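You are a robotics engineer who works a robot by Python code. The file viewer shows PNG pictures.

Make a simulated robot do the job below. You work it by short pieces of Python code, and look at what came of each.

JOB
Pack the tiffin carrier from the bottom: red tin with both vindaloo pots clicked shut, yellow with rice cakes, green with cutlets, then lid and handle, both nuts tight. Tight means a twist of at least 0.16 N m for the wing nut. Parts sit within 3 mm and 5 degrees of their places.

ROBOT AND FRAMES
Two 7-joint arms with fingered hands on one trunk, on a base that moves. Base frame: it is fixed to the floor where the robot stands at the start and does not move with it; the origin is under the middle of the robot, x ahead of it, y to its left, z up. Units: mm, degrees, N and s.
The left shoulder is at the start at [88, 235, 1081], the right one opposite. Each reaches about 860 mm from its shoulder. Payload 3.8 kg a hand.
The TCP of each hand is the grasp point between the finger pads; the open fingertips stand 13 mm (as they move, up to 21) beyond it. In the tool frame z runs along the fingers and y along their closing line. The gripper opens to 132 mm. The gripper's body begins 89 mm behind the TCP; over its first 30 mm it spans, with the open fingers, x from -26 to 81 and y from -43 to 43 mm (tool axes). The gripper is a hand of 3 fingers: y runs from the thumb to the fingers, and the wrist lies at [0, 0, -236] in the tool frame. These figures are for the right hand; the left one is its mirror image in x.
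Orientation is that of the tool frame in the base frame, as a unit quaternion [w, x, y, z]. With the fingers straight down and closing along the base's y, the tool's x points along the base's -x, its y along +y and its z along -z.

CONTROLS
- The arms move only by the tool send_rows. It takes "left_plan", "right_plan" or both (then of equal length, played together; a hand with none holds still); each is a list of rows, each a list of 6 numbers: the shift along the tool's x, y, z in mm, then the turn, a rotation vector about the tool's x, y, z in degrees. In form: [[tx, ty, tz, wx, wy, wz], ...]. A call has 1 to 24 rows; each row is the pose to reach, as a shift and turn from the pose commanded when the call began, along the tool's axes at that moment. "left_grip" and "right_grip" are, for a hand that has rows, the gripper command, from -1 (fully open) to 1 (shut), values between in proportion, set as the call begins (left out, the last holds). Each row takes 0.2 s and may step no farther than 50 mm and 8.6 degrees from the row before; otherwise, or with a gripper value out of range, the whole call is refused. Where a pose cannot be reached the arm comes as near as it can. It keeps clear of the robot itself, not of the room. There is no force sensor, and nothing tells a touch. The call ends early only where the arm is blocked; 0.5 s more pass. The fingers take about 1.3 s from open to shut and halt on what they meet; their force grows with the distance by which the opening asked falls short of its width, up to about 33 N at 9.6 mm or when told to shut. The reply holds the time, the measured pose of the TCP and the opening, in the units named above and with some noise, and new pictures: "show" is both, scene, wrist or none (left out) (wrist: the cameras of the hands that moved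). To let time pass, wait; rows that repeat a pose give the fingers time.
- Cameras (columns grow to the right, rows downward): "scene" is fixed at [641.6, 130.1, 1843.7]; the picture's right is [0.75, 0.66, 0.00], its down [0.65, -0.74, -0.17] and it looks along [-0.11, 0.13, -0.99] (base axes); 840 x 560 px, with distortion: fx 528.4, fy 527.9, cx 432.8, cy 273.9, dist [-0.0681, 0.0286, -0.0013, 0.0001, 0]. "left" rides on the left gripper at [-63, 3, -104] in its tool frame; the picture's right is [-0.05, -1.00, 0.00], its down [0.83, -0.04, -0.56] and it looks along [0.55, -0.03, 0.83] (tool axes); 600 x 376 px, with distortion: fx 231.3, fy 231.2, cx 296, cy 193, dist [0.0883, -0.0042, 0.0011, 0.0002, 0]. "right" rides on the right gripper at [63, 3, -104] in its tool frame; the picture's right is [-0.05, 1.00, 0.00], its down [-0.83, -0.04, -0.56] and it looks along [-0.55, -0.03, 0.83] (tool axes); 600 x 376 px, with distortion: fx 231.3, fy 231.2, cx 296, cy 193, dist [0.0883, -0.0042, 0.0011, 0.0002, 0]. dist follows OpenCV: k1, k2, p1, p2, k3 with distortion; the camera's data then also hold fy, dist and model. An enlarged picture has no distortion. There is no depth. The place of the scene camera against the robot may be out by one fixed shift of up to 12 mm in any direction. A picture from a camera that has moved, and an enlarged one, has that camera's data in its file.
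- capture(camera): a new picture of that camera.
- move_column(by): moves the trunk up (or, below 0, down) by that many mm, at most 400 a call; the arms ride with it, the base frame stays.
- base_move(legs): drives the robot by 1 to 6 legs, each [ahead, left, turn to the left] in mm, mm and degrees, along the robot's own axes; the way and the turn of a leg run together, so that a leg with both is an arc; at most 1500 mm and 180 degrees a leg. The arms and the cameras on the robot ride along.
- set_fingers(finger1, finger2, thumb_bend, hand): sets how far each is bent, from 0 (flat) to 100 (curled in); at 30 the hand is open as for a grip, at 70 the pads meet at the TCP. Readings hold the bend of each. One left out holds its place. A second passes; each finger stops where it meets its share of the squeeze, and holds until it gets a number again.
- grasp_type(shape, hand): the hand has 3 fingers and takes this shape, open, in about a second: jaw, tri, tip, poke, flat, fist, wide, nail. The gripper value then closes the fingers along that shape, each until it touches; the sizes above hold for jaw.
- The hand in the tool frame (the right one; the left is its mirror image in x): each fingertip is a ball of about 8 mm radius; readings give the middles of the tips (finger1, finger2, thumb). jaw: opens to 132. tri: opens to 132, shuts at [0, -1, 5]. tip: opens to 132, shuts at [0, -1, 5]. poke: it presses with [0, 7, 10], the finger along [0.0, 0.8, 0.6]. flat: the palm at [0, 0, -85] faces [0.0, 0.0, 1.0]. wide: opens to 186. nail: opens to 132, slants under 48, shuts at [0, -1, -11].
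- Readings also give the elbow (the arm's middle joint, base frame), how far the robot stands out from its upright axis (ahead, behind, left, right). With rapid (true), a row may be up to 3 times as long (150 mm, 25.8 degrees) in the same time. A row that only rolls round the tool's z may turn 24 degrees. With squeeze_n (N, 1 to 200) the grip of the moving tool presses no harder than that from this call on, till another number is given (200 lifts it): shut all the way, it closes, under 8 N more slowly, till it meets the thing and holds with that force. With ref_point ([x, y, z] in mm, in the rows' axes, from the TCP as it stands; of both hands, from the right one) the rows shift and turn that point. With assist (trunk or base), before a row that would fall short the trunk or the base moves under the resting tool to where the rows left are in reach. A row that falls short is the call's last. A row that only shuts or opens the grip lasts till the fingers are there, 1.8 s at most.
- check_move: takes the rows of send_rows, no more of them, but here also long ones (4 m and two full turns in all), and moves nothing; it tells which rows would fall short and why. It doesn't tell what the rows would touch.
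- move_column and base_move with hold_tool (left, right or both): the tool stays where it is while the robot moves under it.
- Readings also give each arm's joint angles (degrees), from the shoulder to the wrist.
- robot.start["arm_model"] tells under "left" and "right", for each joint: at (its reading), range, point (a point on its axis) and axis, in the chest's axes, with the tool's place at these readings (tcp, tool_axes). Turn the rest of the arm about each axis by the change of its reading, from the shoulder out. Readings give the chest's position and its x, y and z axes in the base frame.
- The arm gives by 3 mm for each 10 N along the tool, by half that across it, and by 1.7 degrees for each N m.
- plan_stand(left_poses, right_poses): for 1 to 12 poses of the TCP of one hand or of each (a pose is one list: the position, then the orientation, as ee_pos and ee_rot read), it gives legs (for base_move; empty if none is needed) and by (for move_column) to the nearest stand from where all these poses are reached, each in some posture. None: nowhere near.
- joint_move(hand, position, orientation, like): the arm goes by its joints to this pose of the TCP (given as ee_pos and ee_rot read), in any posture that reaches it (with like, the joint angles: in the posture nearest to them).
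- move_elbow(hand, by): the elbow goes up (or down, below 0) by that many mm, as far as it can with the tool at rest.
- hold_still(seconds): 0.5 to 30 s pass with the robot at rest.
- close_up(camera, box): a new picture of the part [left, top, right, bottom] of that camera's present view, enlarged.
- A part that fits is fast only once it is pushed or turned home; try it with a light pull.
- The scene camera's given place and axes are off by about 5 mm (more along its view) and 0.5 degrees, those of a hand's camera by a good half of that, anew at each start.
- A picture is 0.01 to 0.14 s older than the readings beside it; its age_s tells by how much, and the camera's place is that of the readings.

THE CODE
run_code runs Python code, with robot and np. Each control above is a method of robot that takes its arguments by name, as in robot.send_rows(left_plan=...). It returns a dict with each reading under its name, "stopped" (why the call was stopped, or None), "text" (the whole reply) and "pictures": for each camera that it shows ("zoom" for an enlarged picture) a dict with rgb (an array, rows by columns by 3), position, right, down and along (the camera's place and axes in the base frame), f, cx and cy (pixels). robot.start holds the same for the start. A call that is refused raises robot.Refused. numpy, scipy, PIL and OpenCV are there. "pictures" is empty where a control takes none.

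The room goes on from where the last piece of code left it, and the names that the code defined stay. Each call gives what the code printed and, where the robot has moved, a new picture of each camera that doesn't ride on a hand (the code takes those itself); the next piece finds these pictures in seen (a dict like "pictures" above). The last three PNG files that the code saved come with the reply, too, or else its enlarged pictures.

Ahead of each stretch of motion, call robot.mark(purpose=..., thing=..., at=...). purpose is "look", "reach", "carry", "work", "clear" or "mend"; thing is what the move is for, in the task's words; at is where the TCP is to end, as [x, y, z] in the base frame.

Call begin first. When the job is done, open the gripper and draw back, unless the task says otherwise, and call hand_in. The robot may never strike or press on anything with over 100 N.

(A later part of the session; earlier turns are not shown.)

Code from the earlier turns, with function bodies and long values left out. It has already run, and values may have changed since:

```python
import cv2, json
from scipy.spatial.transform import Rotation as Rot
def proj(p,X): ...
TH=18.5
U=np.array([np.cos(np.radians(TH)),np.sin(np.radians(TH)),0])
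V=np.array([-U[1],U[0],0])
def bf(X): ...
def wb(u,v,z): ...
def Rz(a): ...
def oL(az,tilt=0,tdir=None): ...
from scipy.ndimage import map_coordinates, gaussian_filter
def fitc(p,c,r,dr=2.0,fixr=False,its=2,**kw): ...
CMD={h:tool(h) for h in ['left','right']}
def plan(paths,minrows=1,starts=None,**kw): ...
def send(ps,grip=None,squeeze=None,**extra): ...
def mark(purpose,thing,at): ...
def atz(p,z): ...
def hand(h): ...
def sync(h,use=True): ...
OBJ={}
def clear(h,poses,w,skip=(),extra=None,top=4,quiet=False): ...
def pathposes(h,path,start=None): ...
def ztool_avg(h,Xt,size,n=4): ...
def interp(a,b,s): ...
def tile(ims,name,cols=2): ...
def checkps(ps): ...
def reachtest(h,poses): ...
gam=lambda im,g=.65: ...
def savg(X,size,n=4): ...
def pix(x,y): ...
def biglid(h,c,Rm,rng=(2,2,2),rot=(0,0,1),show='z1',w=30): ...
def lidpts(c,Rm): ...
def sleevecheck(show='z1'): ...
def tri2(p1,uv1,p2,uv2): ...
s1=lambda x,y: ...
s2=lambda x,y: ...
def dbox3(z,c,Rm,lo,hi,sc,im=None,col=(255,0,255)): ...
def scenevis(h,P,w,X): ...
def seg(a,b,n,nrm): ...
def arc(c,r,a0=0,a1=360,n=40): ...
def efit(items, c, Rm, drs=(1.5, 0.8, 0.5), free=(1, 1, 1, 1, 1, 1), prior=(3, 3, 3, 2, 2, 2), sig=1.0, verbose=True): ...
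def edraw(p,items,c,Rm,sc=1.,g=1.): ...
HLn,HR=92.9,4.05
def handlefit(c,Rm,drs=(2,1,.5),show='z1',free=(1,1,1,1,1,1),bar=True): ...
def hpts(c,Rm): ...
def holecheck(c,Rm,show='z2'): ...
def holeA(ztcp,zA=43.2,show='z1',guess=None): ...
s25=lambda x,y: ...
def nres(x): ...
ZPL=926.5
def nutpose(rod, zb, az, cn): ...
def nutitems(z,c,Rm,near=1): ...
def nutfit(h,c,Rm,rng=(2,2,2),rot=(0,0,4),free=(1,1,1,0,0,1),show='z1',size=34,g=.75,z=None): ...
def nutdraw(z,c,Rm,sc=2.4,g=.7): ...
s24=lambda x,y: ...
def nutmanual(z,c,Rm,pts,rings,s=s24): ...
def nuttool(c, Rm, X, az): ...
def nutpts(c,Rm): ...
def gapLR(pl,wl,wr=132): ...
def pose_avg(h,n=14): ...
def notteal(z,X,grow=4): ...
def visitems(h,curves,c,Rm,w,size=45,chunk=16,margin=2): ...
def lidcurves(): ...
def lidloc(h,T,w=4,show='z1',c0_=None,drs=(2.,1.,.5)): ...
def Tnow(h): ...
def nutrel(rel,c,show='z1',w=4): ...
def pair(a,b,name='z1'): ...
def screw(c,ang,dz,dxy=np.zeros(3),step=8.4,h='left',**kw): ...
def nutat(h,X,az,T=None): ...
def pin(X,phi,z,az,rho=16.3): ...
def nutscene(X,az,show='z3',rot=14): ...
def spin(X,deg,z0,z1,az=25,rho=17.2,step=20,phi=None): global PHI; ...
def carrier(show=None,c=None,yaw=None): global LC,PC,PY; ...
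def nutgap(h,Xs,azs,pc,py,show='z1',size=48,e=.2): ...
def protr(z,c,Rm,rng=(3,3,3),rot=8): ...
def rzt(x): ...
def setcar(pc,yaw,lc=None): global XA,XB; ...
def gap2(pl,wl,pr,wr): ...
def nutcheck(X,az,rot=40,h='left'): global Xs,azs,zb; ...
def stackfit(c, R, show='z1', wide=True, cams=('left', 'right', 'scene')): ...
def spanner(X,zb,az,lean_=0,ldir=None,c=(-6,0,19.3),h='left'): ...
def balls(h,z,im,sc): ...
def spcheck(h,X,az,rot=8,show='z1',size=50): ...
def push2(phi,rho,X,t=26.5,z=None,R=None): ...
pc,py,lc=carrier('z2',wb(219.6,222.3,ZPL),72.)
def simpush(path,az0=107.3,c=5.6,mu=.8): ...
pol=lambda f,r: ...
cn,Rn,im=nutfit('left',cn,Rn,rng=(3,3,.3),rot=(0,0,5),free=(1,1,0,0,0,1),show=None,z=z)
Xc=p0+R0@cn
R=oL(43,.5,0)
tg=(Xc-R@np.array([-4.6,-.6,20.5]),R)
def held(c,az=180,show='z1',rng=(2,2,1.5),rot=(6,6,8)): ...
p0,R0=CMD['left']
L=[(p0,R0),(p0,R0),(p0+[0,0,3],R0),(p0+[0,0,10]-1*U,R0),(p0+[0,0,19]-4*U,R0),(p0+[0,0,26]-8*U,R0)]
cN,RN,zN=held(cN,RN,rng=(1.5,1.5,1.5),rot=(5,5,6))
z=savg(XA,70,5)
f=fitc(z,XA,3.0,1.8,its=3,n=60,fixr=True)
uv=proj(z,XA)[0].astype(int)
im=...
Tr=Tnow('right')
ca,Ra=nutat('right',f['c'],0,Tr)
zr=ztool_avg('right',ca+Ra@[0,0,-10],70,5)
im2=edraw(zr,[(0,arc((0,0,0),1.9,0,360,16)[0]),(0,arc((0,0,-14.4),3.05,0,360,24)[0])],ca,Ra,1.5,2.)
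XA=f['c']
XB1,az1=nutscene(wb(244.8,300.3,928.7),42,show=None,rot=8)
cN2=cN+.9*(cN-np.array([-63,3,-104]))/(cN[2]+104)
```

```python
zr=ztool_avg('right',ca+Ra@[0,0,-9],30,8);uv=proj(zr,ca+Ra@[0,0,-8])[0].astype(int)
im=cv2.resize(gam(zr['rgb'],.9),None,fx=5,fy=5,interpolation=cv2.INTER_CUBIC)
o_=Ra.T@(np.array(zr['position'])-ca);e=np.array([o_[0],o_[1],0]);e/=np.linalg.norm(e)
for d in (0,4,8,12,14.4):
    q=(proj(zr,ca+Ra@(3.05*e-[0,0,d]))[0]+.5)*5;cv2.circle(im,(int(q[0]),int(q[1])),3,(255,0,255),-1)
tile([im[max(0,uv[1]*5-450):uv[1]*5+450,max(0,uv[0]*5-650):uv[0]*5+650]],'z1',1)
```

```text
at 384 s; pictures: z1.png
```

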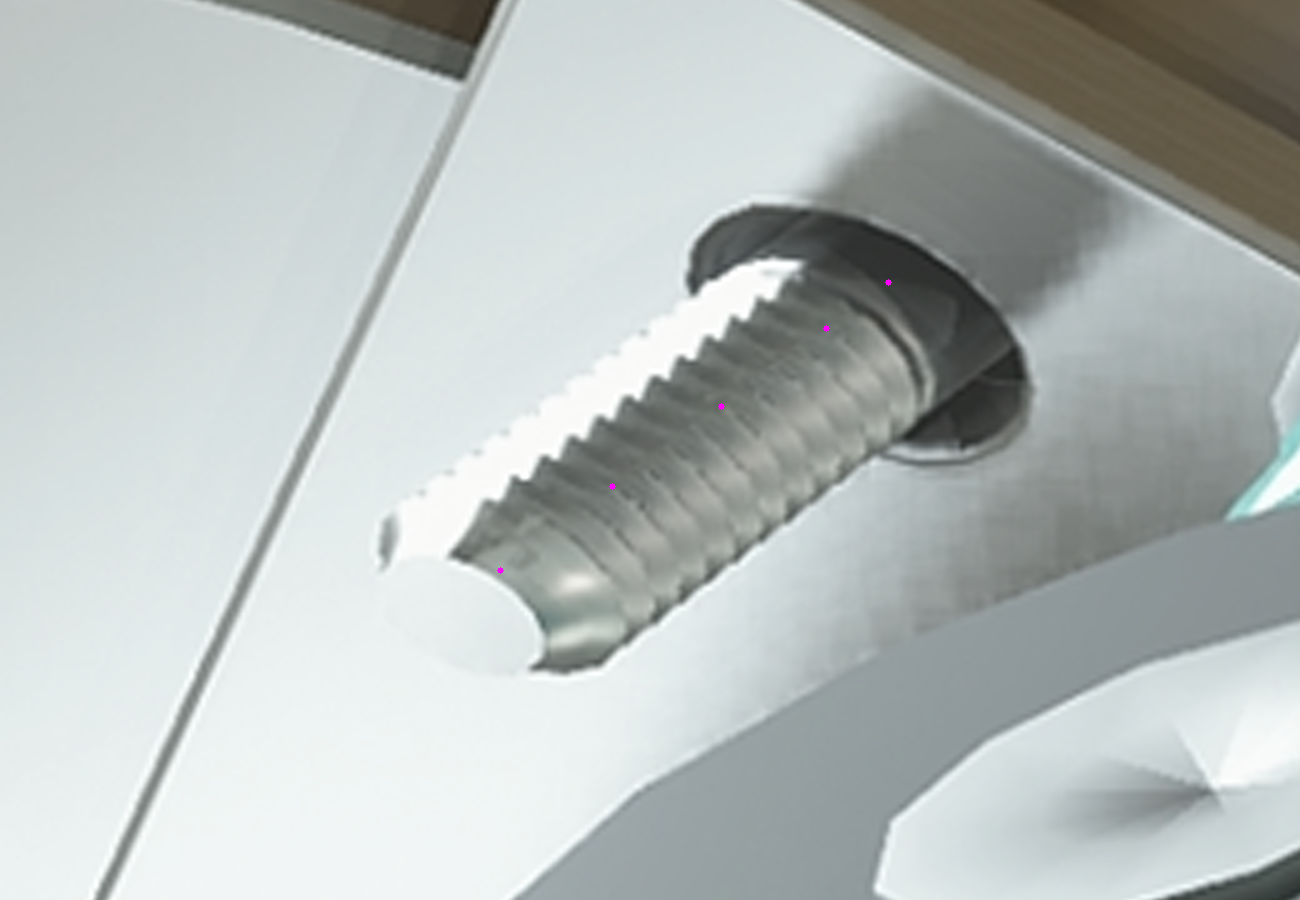

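```python
AZA=136.;PA=nuttool(cN2,RN,atz(XA,940.8),AZA);yv=oL(AZA)[:,1];hovA=(PA[0]+[0,0,20]+10*yv,PA[1]);p0,R0=CMD['left']
ex=nutpts(cN2,RN)
pathL=[(wb(335,540,930),interp((p0,R0),hovA,.2)[1],110),(wb(215,320,1022),interp((p0,R0),hovA,.8)[1],90),(hovA[0]+[0,0,34]+10*V,hovA[1],35),hovA]
clear('left',pathposes('left',pathL),2,extra=ex,skip=('nut2',));ps=plan({'left':pathL},v=38,a=10);print(min(gap2(p,2,CMD['right'],158) for p in ps['left']))
if checkps(ps):
    mark('carry','second wing nut: to rod A',PA[0]-[0,0,8])
    send(ps);hand('left');pL=sync('left')
    cN,RN,zN=held(cN,RN,show=None or 'z3',rng=(1.5,1.5,1.),rot=(4,4,4))
    T=Tnow('left');ca,Ra=nutat('left',XA,0,T);zl=ztool_avg('left',ca+Ra@[0,0,3],60,4);im1=edraw(zl,[(0,arc((0,0,0),1.9,0,360,16)[0]),(0,arc((0,0,-14.4),3.05,0,360,24)[0])],ca,Ra,1.5,.8)
    Tr=Tnow('right');cr,Rr_=nutat('right',XA,0,Tr);zr=ztool_avg('right',cr+Rr_@[0,0,10],80,4);im2=edraw(zr,[(0,arc((0,0,0),1.9,0,360,16)[0])],cr,Rr_,1.5,1.)
    tile([im1,im2],'z1',2)
```

```text
clear left [('sillL', 18.2), ('rodAt', 20.0), ('bar0', 21.8), ('bar1', 25.1)]
37
20 rows; every row is in reach
left at [193.1 130.4 980.7] err [ 1.71 -0.1  -0.69] [ 0.17  0.26 -0.19] w 0.2 q [134.1, 23.0, -76.2, 66.6, -69.7, 96.9, 122.2]
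left clock 387.9 w 0.2 bend [71.0, 71.0, 69.0] [[-11.9, 6.4, 5.6], [11.5, 6.8, 4.2], [0.1, -10.0, 4.0]]
left cam [ 1.57 -1.1  -0.49] read [ 1.71 -0.1  -0.69] rot [ 0.12  0.28 -0.19]
  nut in tool [-5.38 -3.36 20.07] up [-0.047, 0.103, -0.994] x az 179.2 | board [188.88 136.59 961.23] az 136.7 up [-0.024, -0.034, 0.999] score 2.74
at 388 s; pictures: scene, z3.png, z1.png
```

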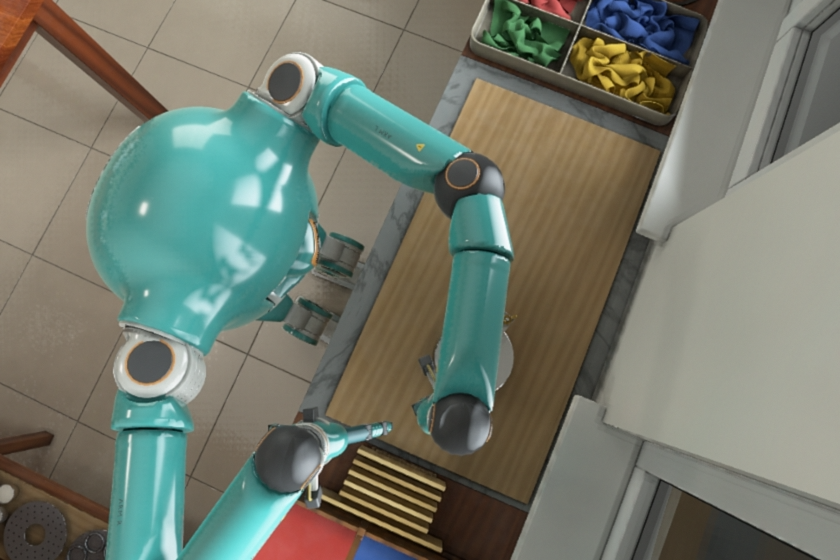

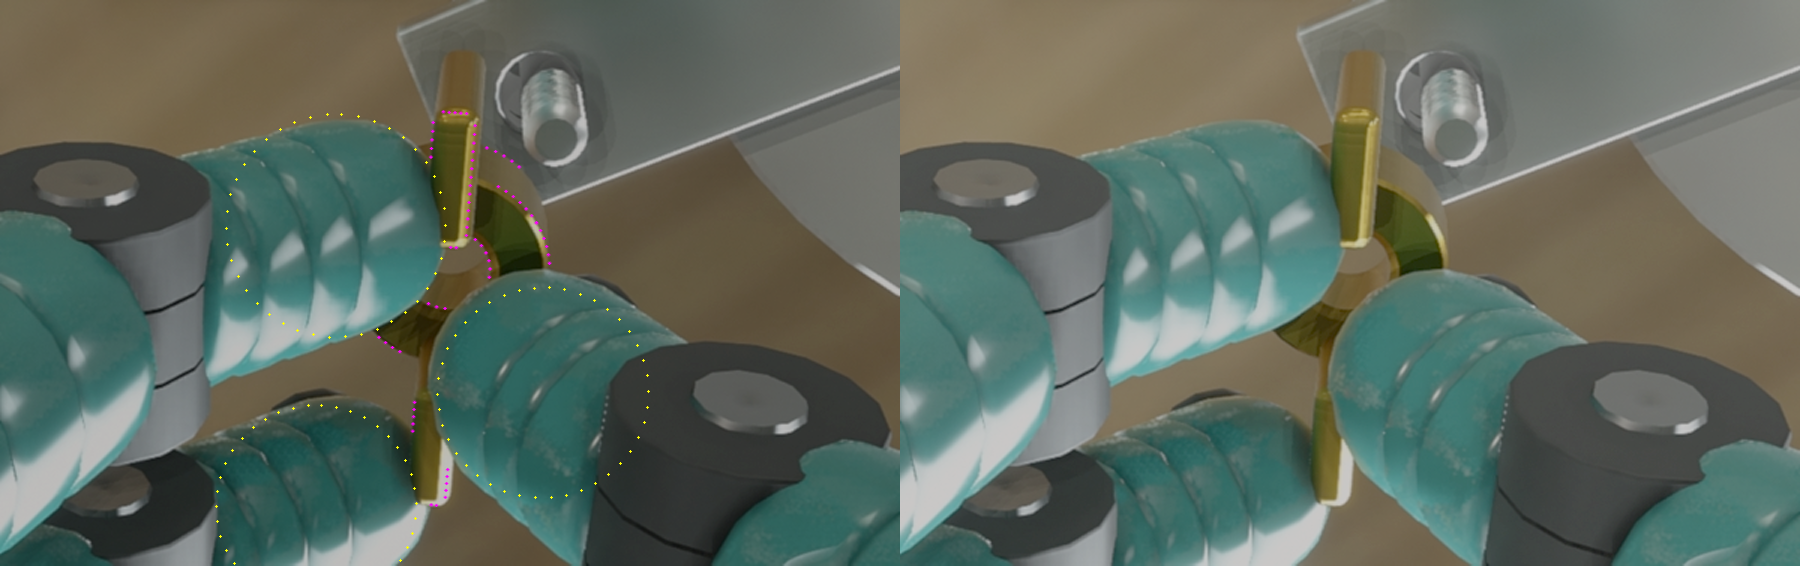

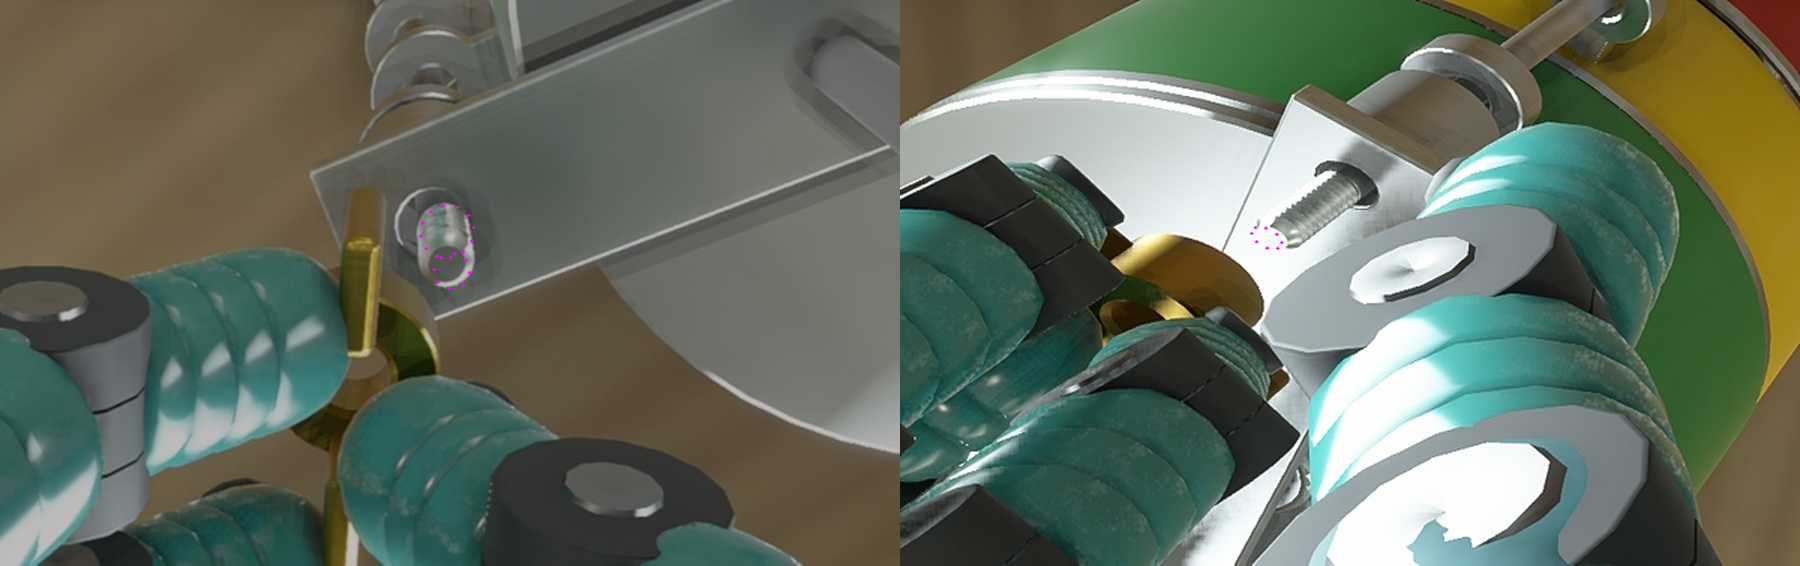

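```python
def gmag(z,s=1.2,cap_=8): return np.sqrt(np.minimum(np.sqrt(sum((q**2).sum(2) for q in np.gradient(gaussian_filter(z['rgb'].astype(float),(s,s,0)),axis=(0,1)))),cap_))
def shiftfit(z,P,c,rng=2.5,st_=.08,w=None):
    # shift across the view that best lays the points P on edges
    G=gmag(z);d=c-np.array(z['position']);d/=np.linalg.norm(d);a=np.cross(d,[0,0,1.]);a/=np.linalg.norm(a);b=np.cross(d,a);uv0=proj(z,P);da=proj(z,P+a)-uv0;db=proj(z,P+b)-uv0;g=np.arange(-rng,rng+1e-6,st_);best=(-1,)
    for x in g:
        uv=uv0[None]+x*da[None]+g[:,None,None]*db[None];s=np.average(map_coordinates(G,[uv[...,1],uv[...,0]],order=1),axis=1,weights=w);i=s.argmax()
        if s[i]>best[0]: best=(s[i],x*a+g[i]*b)
    return best[1],best[0]
def rodpts(z,c,R,flat=True):
    o_=R.T@(np.array(z['position'])-c);a=np.arctan2(o_[1],o_[0]);l=np.array([-np.sin(a),np.cos(a),0]);P=[arc((0,0,0),1.85,0,360,40)[0]]*flat+[np.array([s*3.0*l-[0,0,d] for s in(1,-1) for d in np.linspace(2,10,14)]),arc((0,0,-1.9),3.0,np.degrees(a)+90,np.degrees(a)+270,12)[0]]
    return c+np.vstack(P)@R.T
def dots(z,P,sc=2,g=1.):
    im=cv2.resize(gam(z['rgb'],g),None,fx=sc,fy=sc,interpolation=cv2.INTER_CUBIC)
    for q in (proj(z,P)+.5)*sc-.5: cv2.circle(im,(int(q[0]*16),int(q[1]*16)),18,(255,0,255),-1,cv2.LINE_AA,4)
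    return im
T=Tnow('left');ca,Ra=nutat('left',XA,0,T);zl=ztool_avg('left',ca+Ra@[0,0,3],40,5);Pl=rodpts(zl,ca,Ra);sl,sc_=shiftfit(zl,Pl,ca);rodL=ca+sl;print('left',(Rz(-TH)@T[1]@sl),sc_)
Tr=Tnow('right');cr,Rr_=nutat('right',XA,0,Tr);zr=ztool_avg('right',cr+Rr_@[0,0,12],50,6);Pr=rodpts(zr,cr,Rr_);sr,sc_=shiftfit(zr,Pr,cr);rodR=cr+sr;print('right',(Rz(-TH)@Tr[1]@sr),sc_)
def hubpts(z,c,R):
    o_=R.T@(np.array(z['position'])-c);a=np.degrees(np.arctan2(o_[1],o_[0]));P=np.vstack([arc((0,0,.2),7.95,a-85,a+85,40)[0],arc((0,0,8.1),7.9,a-85,a+85,40)[0],arc((0,0,8.2),4.1,0,360,30)[0]]);X=c+P@R.T
    rgb=gaussian_filter(z['rgb'].astype(float),(1,1,0));gold=gaussian_filter(((rgb[...,0]+rgb[...,1]-2*rgb[...,2])/(rgb.sum(2)+1)>.45)*1.,5);uv=proj(z,X);return X[map_coordinates(gold,[uv[:,1],uv[:,0]],order=1)>.15]
def toR(c,R): return Tr[1].T@(T[0]+T[1]@c-Tr[0]),Tr[1].T@T[1]@R
c2,R2_=toR(cN,RN);Ph=hubpts(zr,c2,R2_);sh,sc_=shiftfit(zr,Ph,c2,3);Ph=hubpts(zr,c2+sh,R2_);s2,sc_=shiftfit(zr,Ph,c2+sh,.8,.04);sh=sh+s2;nutR=c2+sh;print('hub',(Rz(-TH)@Tr[1]@sh),sc_)
tile([dots(zl,Pl+sl,1.5,.8),dots(zr,np.vstack([Pr+sr,Ph+s2]),1.5)],'z1',2)
def tri(pl_,pr_):
    A=[(T[0]+T[1]@np.array(zl['position']),T[1]@(pl_-np.array(zl['position']))),(Tr[0]+Tr[1]@np.array(zr['position']),Tr[1]@(pr_-np.array(zr['position'])))];t=np.linalg.lstsq(np.c_[A[0][1],-A[1][1]],A[1][0]-A[0][0],rcond=None)[0]
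    a,b=A[0][0]+t[0]*A[0][1],A[1][0]+t[1]*A[1][1];return a,b-a
Xr,m1=tri(rodL,rodR);Xn,m2=tri(cN+RN@[0,0,5],nutR+R2_@[0,0,5]);Xn=Xn-T[1]@RN@[0,0,5];print('rod',bf(Xr),m1,'nut',bf(Xn),m2,'nut in tool',T[1].T@(Xn-T[0]),'rod in tool',T[1].T@(Xr-T[0]),'nut-rod',Rz(-TH)@(Xn-Xr))
```

```text
left [-0.93  0.02 -0.26] 2.770096627800803
right [-1.23 -0.99 -1.99] 2.7485667115423515
hub [ 0.24 -0.79 -0.76] 2.6217521666053174
rod [194.85 143.55 938.22] [-0.44  0.01 -0.14] nut [190.04 135.66 959.71] [ 0.19 -0.    0.07] nut in tool [-4.86 -3.45 21.21] rod in tool [ -5.77 -13.79  42.17] nut-rod [-4.81 -7.89 21.49]
at 388 s; pictures: z1.png
```

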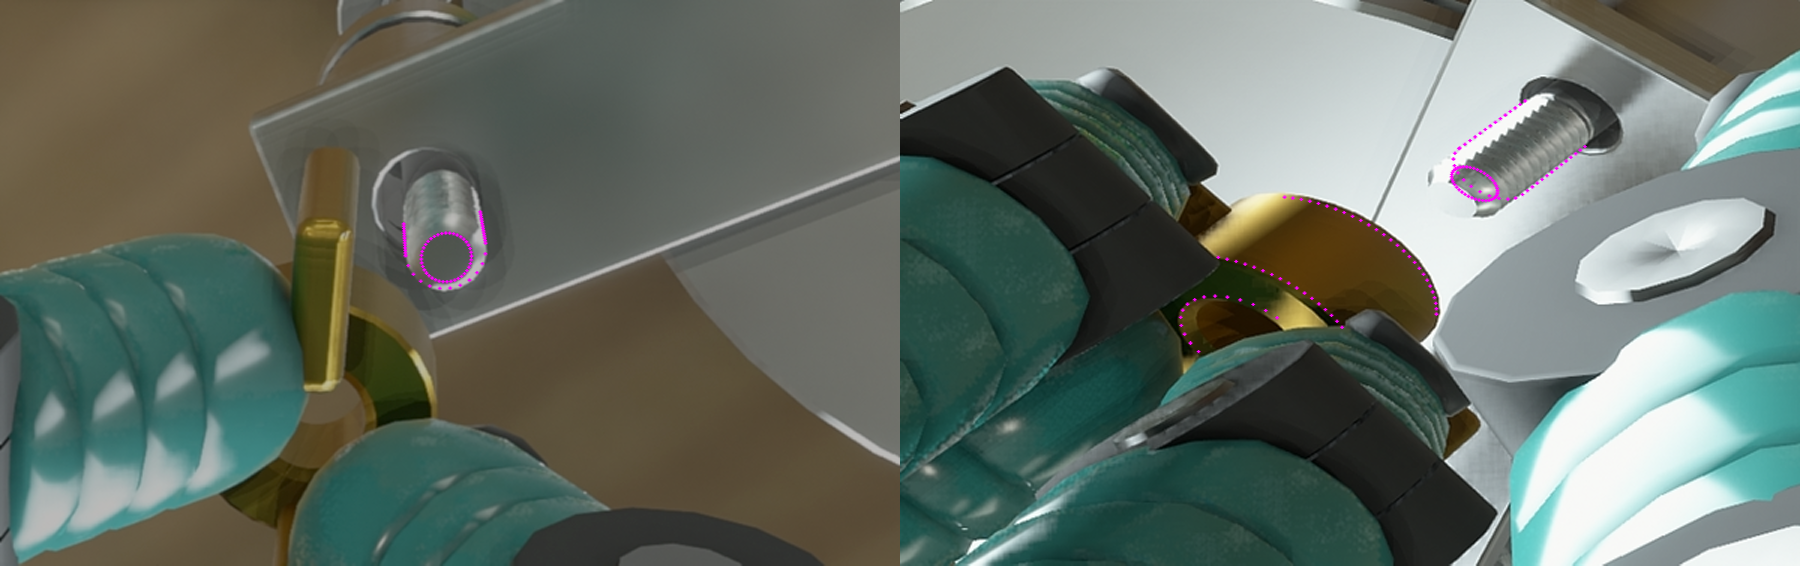

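```python
sr,sc_=shiftfit(zr,Pr,cr,.9,.04);rodR=cr+sr;print('right',(Rz(-TH)@Tr[1]@sr),sc_)
Xr,m1=tri(rodL,rodR);print('rod',bf(Xr),m1,'nut',bf(Xn),m2,'rod in tool',T[1].T@(Xr-T[0]),'nut-rod',Rz(-TH)@(Xn-Xr))
uv=proj(zr,rodR)[0].astype(int);im=dots(zr,Pr+sr,6,1.6)[(uv[1]-70)*6:(uv[1]+40)*6,(uv[0]-50)*6:(uv[0]+110)*6]
# the nut's tilt as the right camera sees it
best=[]
for tx in np.arange(-5,5.1,1.):
  for ty in np.arange(-5,5.1,1.):
    Rt=R2_@Rot.from_rotvec(np.radians([tx,ty,0])).as_matrix();cc=nutR+R2_@[0,0,5]-Rt@[0,0,5];P=cc+((Ph+s2-nutR)@R2_)@Rt.T;s,sc2=shiftfit(zr,P,cc,.5,.07);best.append((round(sc2,3),tx,ty))
print(sorted(best)[::-1][:6]);tile([im],'z1',1)
```

```text
right [-0.52  0.05 -0.33] 2.35652268637143
rod [194.23 143.93 940.49] [ 0.32 -0.01  0.1 ] nut [190.04 135.66 959.71] [ 0.19 -0.    0.07] rod in tool [ -6.6  -13.48  39.95] nut-rod [-4.19 -8.27 19.22]
[(np.float64(2.676), np.float64(1.0), np.float64(1.0)), (np.float64(2.674), np.float64(1.0), np.float64(2.0)), (np.float64(2.668), np.float64(1.0), np.float64(3.0)), (np.float64(2.664), np.float64(2.0), np.float64(1.0)), (np.float64(2.66), np.float64(1.0), np.float64(4.0)), (np.float64(2.659), np.float64(2.0), np.float64(2.0))]
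at 388 s; pictures: z1.png
```

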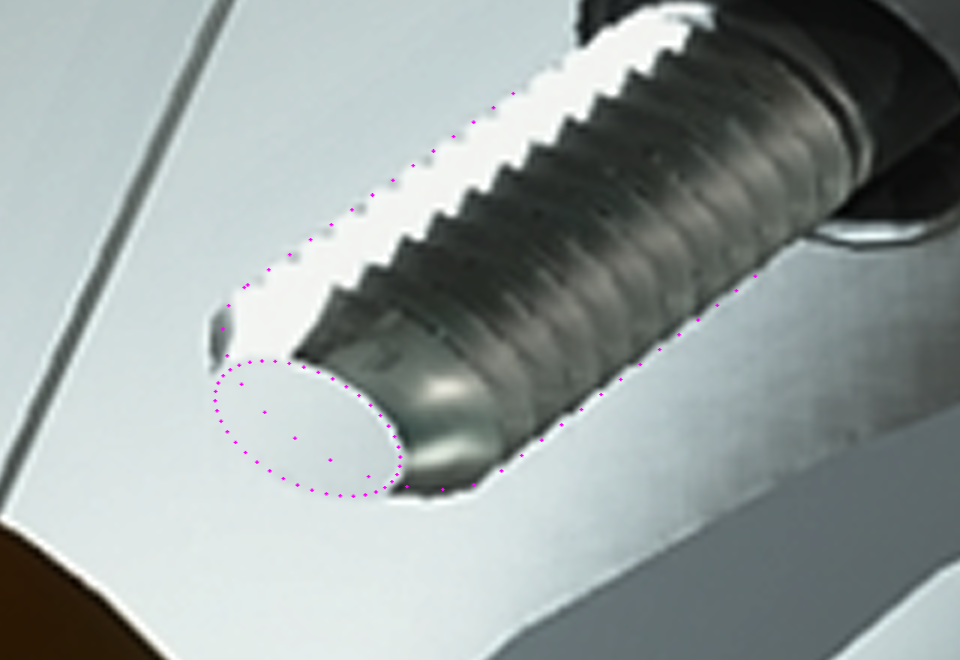

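```python
cN2=np.array([-4.86,-3.45,21.21]);dNR=Xn-Xr;p0,R0=CMD['left'];Xc=p0+R0@cN2-dNR
# plate's end relative to the rod, for tracking when the rod is hidden
def platepts(c,Rw,s=-1,e=.2,L0=55): return c+np.vstack([seg((s*(HLn-e),-10,0),(s*(HLn-e),10,0),30,(s,0,0))[0]]+[seg((s*L0,sy*(11-e),0),(s*92,sy*(11-e),0),50,(0,sy,0))[0] for sy in(1,-1)])@Rw.T
def plateloc(h,T,c=None,rng=2.5,size=60,s=-1):
    c0_,Rw=nutat(h,atz(pc,ZPL),py,T);c=c0_ if c is None else c;z=ztool_avg(h,c+Rw@[s*76,0,0],size,4);rgb=gaussian_filter(z['rgb'].astype(float),(1,1,0));bad=gaussian_filter((((rgb[...,1]>rgb[...,0]+14))|((rgb[...,0]+rgb[...,1]-2*rgb[...,2])/(rgb.sum(2)+1)>.55))*1.,3)>.05
    g=z['rgb'].astype(float).mean(2);G=np.sqrt(np.clip(gaussian_filter(g,1.)-gaussian_filter(g,3.),0,None))*(~bad);P=platepts(c,Rw,s);uv0=proj(z,P);da=proj(z,P+Rw[:,0])-uv0;db=proj(z,P+Rw[:,1])-uv0;gg=np.arange(-rng,rng+1e-6,.05);best=(-1,)
    for x in gg:
        uv=uv0[None]+x*da[None]+gg[:,None,None]*db[None];sc=map_coordinates(G,[uv[...,1],uv[...,0]],order=1).mean(1);i=sc.argmax()
        if sc[i]>best[0]: best=(sc[i],x,gg[i])
    c1=c+Rw@[best[1],best[2],0];return c1,Rw,dots(z,platepts(c1,Rw,s)[::2],1.5,.8)
c1,Rw,im=plateloc('left',T);RELA=Rw.T@(T[1].T@(Xr-T[0])-c1);print('rod relative to plate',RELA)
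Rt=nuttool(cN2,RN,Xc,AZA)[1];Rt=interp((p0,R0),(p0,Rt),.8)[1];tg=(Xc+[0,0,3.2]-Rt@cN2,Rt)
L=[(interp((p0,R0),tg,s)[0]*[1,1,0]+[0,0,interp((p0,R0),tg,sz)[0][2]],interp((p0,R0),tg,s)[1]) for s,sz in((.3,.12),(.7,.38),(.95,.68),(1,.9),(1,1))]
send({'left':L})
def offsetA(show='z1'):
    global T,Tr,zl,zr,cN,RN,zN,cN2
    T=Tnow('left');c1,Rw,im=plateloc('left',T);rodT=c1+Rw@RELA
    z=ztool_avg('left',cN+RN@[0,0,9],44,4);cN,RN,im1=nutfit('left',cN,RN,rng=(1.2,1.2,.8),rot=(3,3,4),free=(1,1,1,1,1,1),show=None,z=z);cN2=cN+(21.2-cN[2])*(cN-np.array([-63,3,-104]))/(cN[2]+104)
    d=T[1]@(cN2-rodT);print('  left camera: nut-rod',(Rz(-TH)@d).round(2))
    Tr=Tnow('right');zr=ztool_avg('right',rodR+Rr_@[0,0,0],50,6);c2=rodR+Tr[1].T@d;R2_=Tr[1].T@T[1]@RN;Ph=hubpts(zr,c2,R2_);sh,sc_=shiftfit(zr,Ph,c2,1.5,.05);print('  right camera adds',(Rz(-TH)@Tr[1]@sh).round(2),round(sc_,2))
    tile([im,im1,dots(zr,np.vstack([Pr[40:]+sr,Ph+sh]),1.5)],show,2);return d,Tr[1]@sh
d,sh=offsetA()
```

```text
rod relative to plate [-80.95  -0.6   13.99]
left at [197.3 140.1 966.9] err [0.86 0.68 1.51] [ 0.24 -0.01  0.04] w 0.2 q [131.6, 25.4, -76.2, 69.4, -70.0, 94.9, 122.0]
  nut in tool [-5.38 -3.31 20.48] up [-0.008, 0.088, -0.996] x az 178.3 | board [192.63 145.11 944.97] az 137.6 up [0.033, -0.023, 0.999] score 2.75
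  left camera: nut-rod [-1.83 -0.9   5.13]
  right camera adds [-0.45  0.76  0.52] 2.55
at 389 s; pictures: scene, z1.png
```

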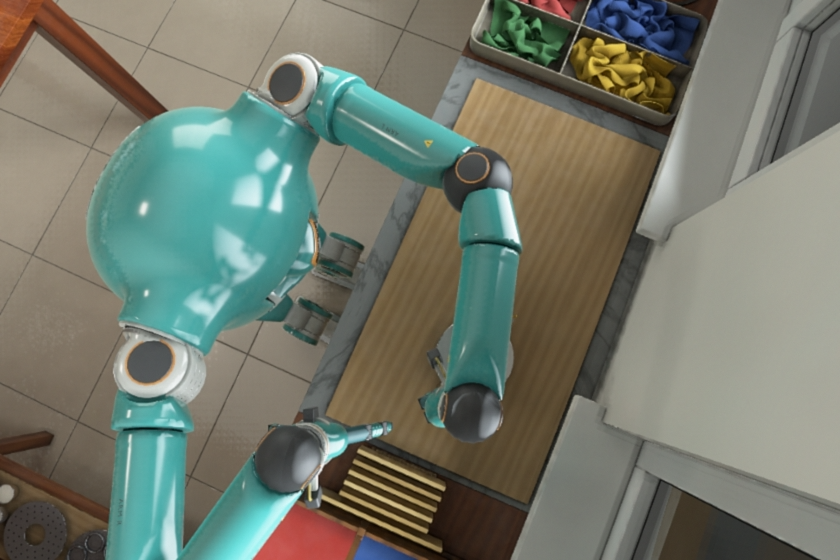

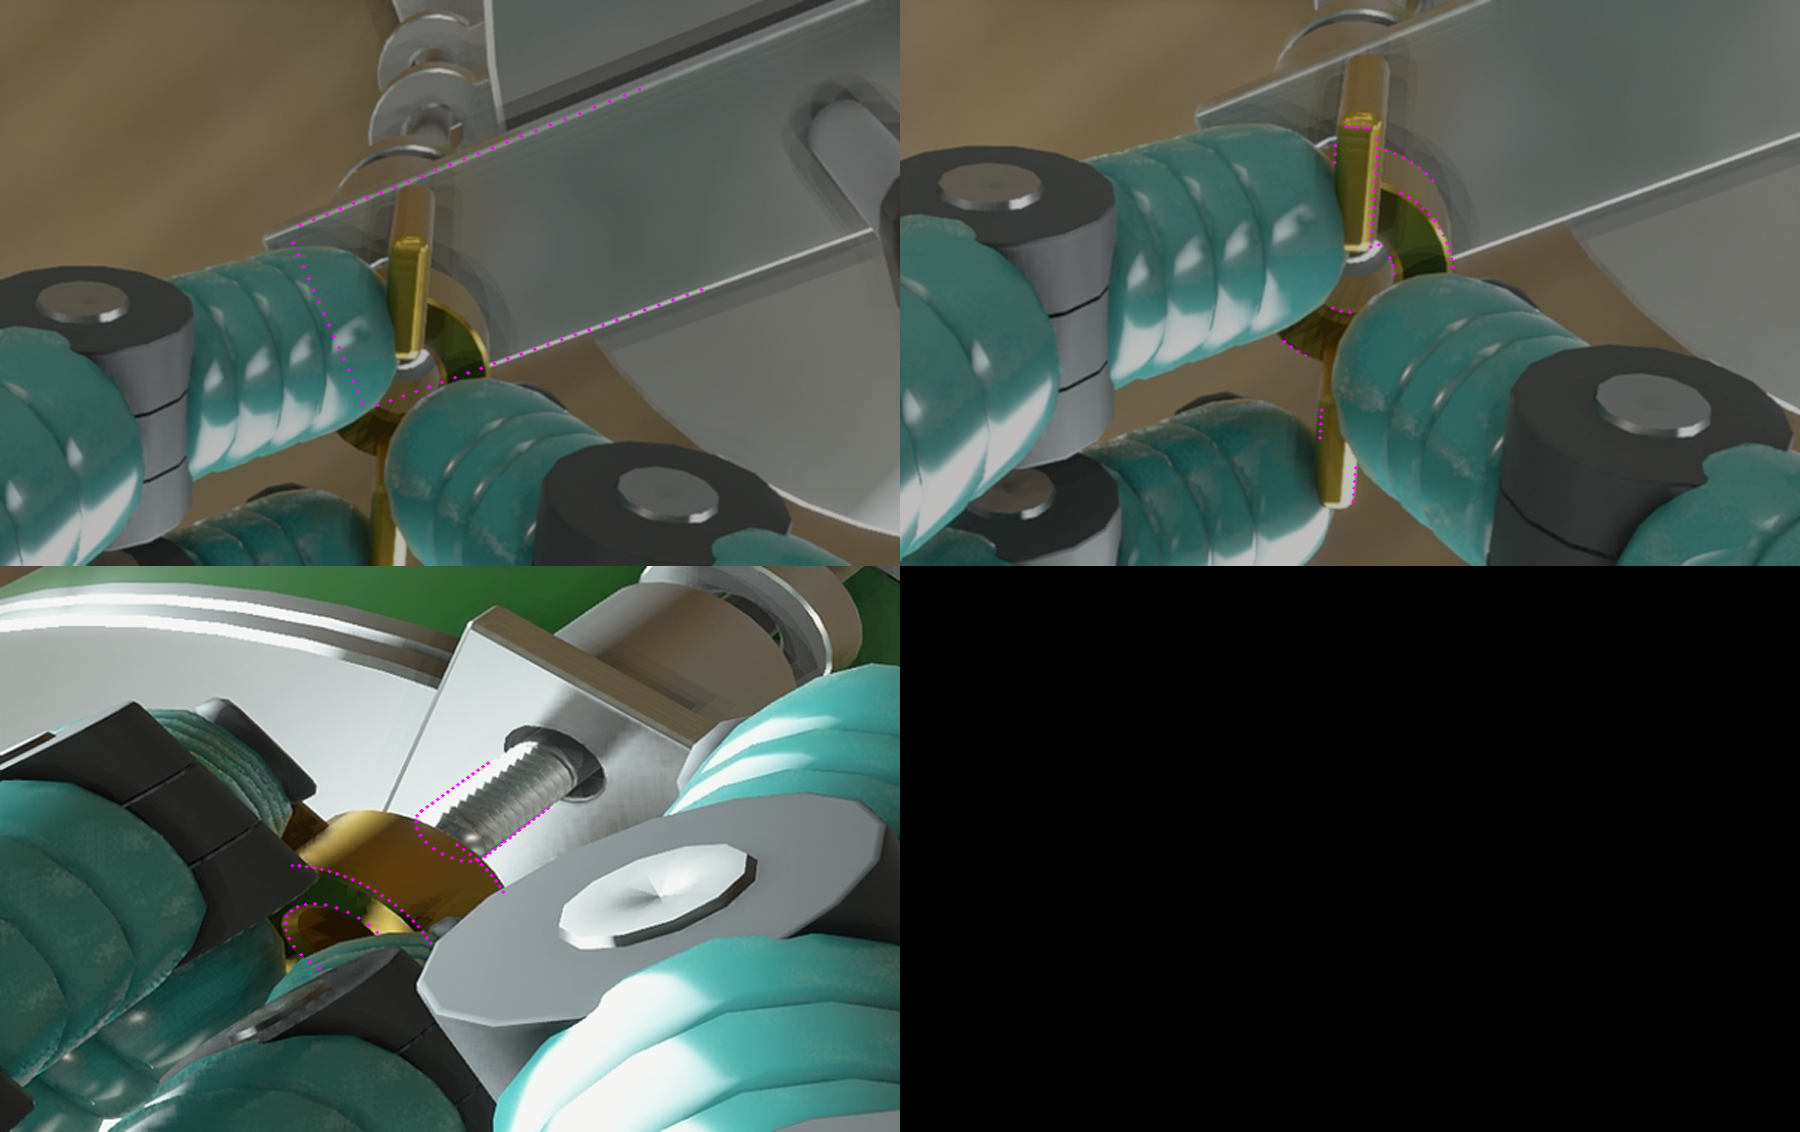

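```python
def plateloc(h,T,c=None,rng=3.5,size=60,s=-1):
    c0_,Rw=nutat(h,atz(pc,ZPL),py,T);c=c0_ if c is None else c;z=ztool_avg(h,c+Rw@[s*78,0,0],size,4);rgb=gaussian_filter(z['rgb'].astype(float),(1,1,0));bad=gaussian_filter((((rgb[...,1]>rgb[...,0]*1.3))|((rgb[...,0]+rgb[...,1]-2*rgb[...,2])/(rgb.sum(2)+1)>.55))*1.,3)>.05
    g=z['rgb'].astype(float).mean(2);G=np.sqrt(np.clip(gaussian_filter(g,1.)-gaussian_filter(g,3.),0,None))*(~bad);P=platepts(c,Rw,s);w=np.r_[np.ones(30)*2,np.ones(100)]
    Pn=c+np.vstack([seg((s*93.6,sy*10.8,0),(s*96.5,sy*10.8,0),8,(0,sy,0))[0] for sy in(1,-1)])@Rw.T;Pp=c+np.vstack([seg((s*89.3,sy*10.8,0),(s*92.4,sy*10.8,0),8,(0,sy,0))[0] for sy in(1,-1)])@Rw.T;P=np.vstack([P,Pn,Pp]);w=np.r_[w,-np.ones(16),np.ones(16)*.8]
    uv0=proj(z,P);da=proj(z,P+Rw[:,0])-uv0;db=proj(z,P+Rw[:,1])-uv0;gg=np.arange(-rng,rng+1e-6,.05);best=(-1,)
    for x in gg:
        uv=uv0[None]+x*da[None]+gg[:,None,None]*db[None];sc=map_coordinates(G,[uv[...,1],uv[...,0]],order=1)@w;i=sc.argmax()
        if sc[i]>best[0]: best=(sc[i],x,gg[i])
    c1=c+Rw@[best[1],best[2],0];print('  plate shift',np.round(best[1:],2));return c1,Rw,dots(z,platepts(c1,Rw,s)[::2],1.5,.8)
def offsetA(show='z1'):
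    global T,Tr,zl,zr,cN,RN,zN,cN2
    T=Tnow('left');c1,Rw,im=plateloc('left',T);rodT=c1+Rw@RELA
    z=ztool_avg('left',cN+RN@[0,0,9],36,6);cN,RN,im1=nutfit('left',cN,RN,rng=(1.2,1.2,.8),rot=(3,3,4),free=(1,1,1,1,1,1),show=None,z=z);cN2=cN+(21.2-cN[2])*(cN-np.array([-63,3,-104]))/(cN[2]+104)
    uv=proj(z,cN2+RN@[0,0,3])[0].astype(int);im3=dots(z,np.vstack([rodT+arc((0,0,0),1.85,0,360,24)[0]@Rw.T,cN2+arc((0,0,.5),3.3,0,360,24)[0]@RN.T]),6,.7)[(uv[1]-47)*6:(uv[1]+47)*6,(uv[0]-75)*6:(uv[0]+75)*6]
    d=T[1]@(cN2-rodT);print('  left camera: nut-rod',(Rz(-TH)@d).round(2),'tool',(cN2-rodT).round(2))
    Tr=Tnow('right');zr=ztool_avg('right',rodR+Rr_@[0,0,0],50,6);c2=rodR+Tr[1].T@d;R2_=Tr[1].T@T[1]@RN;Ph=hubpts(zr,c2,R2_);sh,sc_=shiftfit(zr,Ph,c2,2.2,.05);Ph=hubpts(zr,c2+sh,R2_);s2,sc_=shiftfit(zr,Ph,c2+sh,.6,.03);sh=sh+s2
    # move along the left camera's ray till the right camera agrees
    a=T[1]@(cN2-np.array([-63,3,-104]));a/=np.linalg.norm(a);b=Tr[1]@(c2-np.array(zr['position']));b/=np.linalg.norm(b);t=np.linalg.lstsq(np.c_[a,-b],Tr[1]@sh,rcond=None)[0];miss=Tr[1]@sh+t[1]*b-t[0]*a
    print('  right camera adds',(Rz(-TH)@Tr[1]@sh).round(2),round(sc_,2),'both:',(Rz(-TH)@(d+t[0]*a)).round(2),'miss',(Rz(-TH)@miss).round(2))
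    tile([im,im1,dots(zr,np.vstack([Pr[40:]+sr,Ph+s2]),1.5),im3],show,2);return d+t[0]*a,miss
d,miss=offsetA()
```

```text
plate shift [-0.15  0.5 ]
  nut in tool [-5.44 -3.44 19.91] up [-0.046, 0.118, -0.992] x az 177.1 | board [192.73 145.27 945.53] az 139.0 up [-0.016, -0.018, 1.0] score 2.72
  left camera: nut-rod [-0.77  1.6   5.11] tool [-1.92 -0.14 -5.06]
  right camera adds [-0.28 -0.38 -0.65] 2.57 both: [-0.58  1.36  4.36] miss [-0.31  0.1  -0.11]
at 389 s; pictures: z1.png
```

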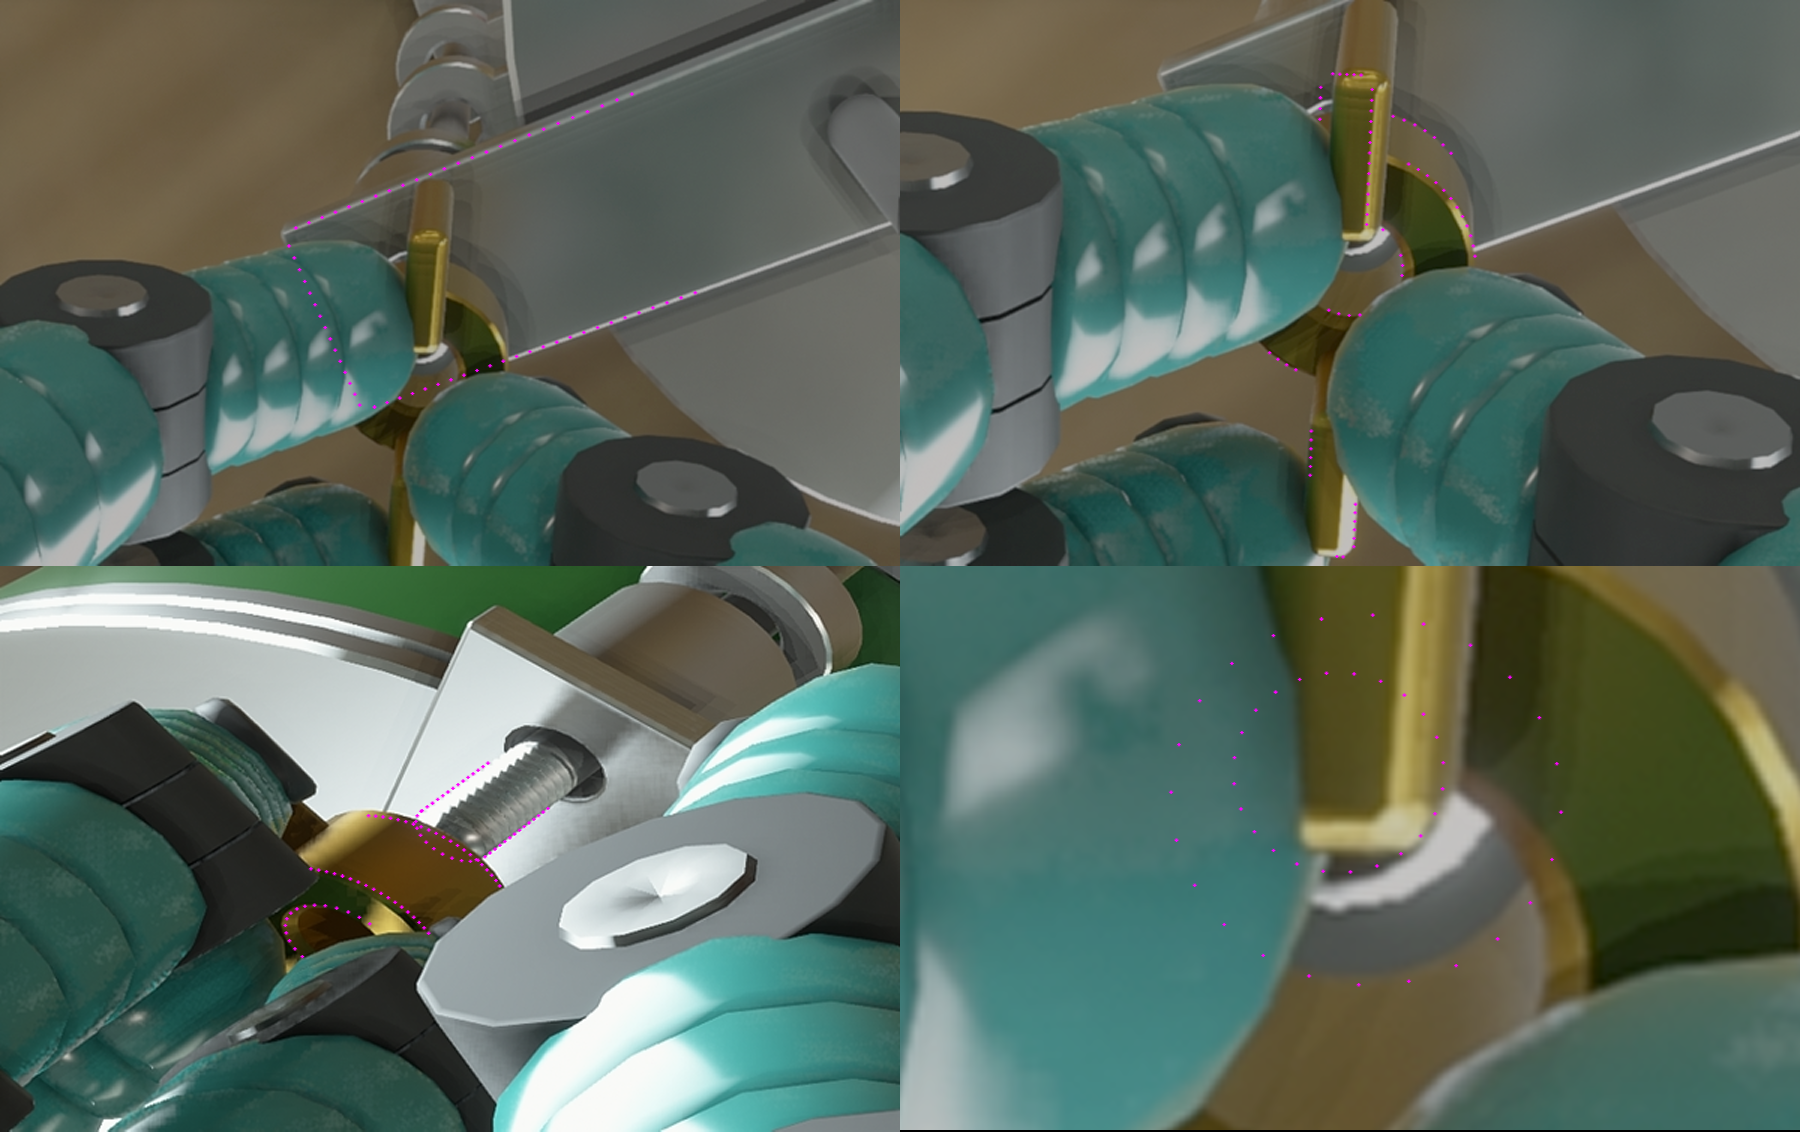

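```python
p0,R0=CMD['left'];lat=-1.15*np.array([d[0],d[1],0])
send({'left':[(p0+lat-[0,0,1.2],R0),(p0+lat-[0,0,3],R0),(p0+lat-[0,0,4.8],R0),(p0+lat-[0,0,6.2],R0)]});hand('left');d,miss=offsetA()
```

```text
left at [198.1 139.  959. ] err [ 0.83  1.15 -0.19] [ 0.24 -0.01  0.04] w 0.2 q [131.2, 25.0, -76.5, 69.4, -70.3, 94.4, 122.1]
left clock 390.5 w 0.2 bend [71.0, 71.0, 69.0] [[-12.3, 5.8, 5.1], [11.5, 6.8, 4.2], [0.1, -10.0, 4.0]]
  plate shift [1.9 0.3]
  nut in tool [-5.42 -3.53 20.21] up [-0.036, 0.102, -0.994] x az 178.7 | board [193.43 143.74 939.02] az 137.3 up [0.003, -0.013, 1.0] score 2.66
  left camera: nut-rod [-0.53 -1.4  -2.25] tool [0.71 1.16 2.33]
  right camera adds [-0.34  0.99  0.82] 2.62 both: [-0.88 -0.98 -0.89] miss [-0.29  0.1  -0.11]
at 390 s; pictures: scene, z1.png
```

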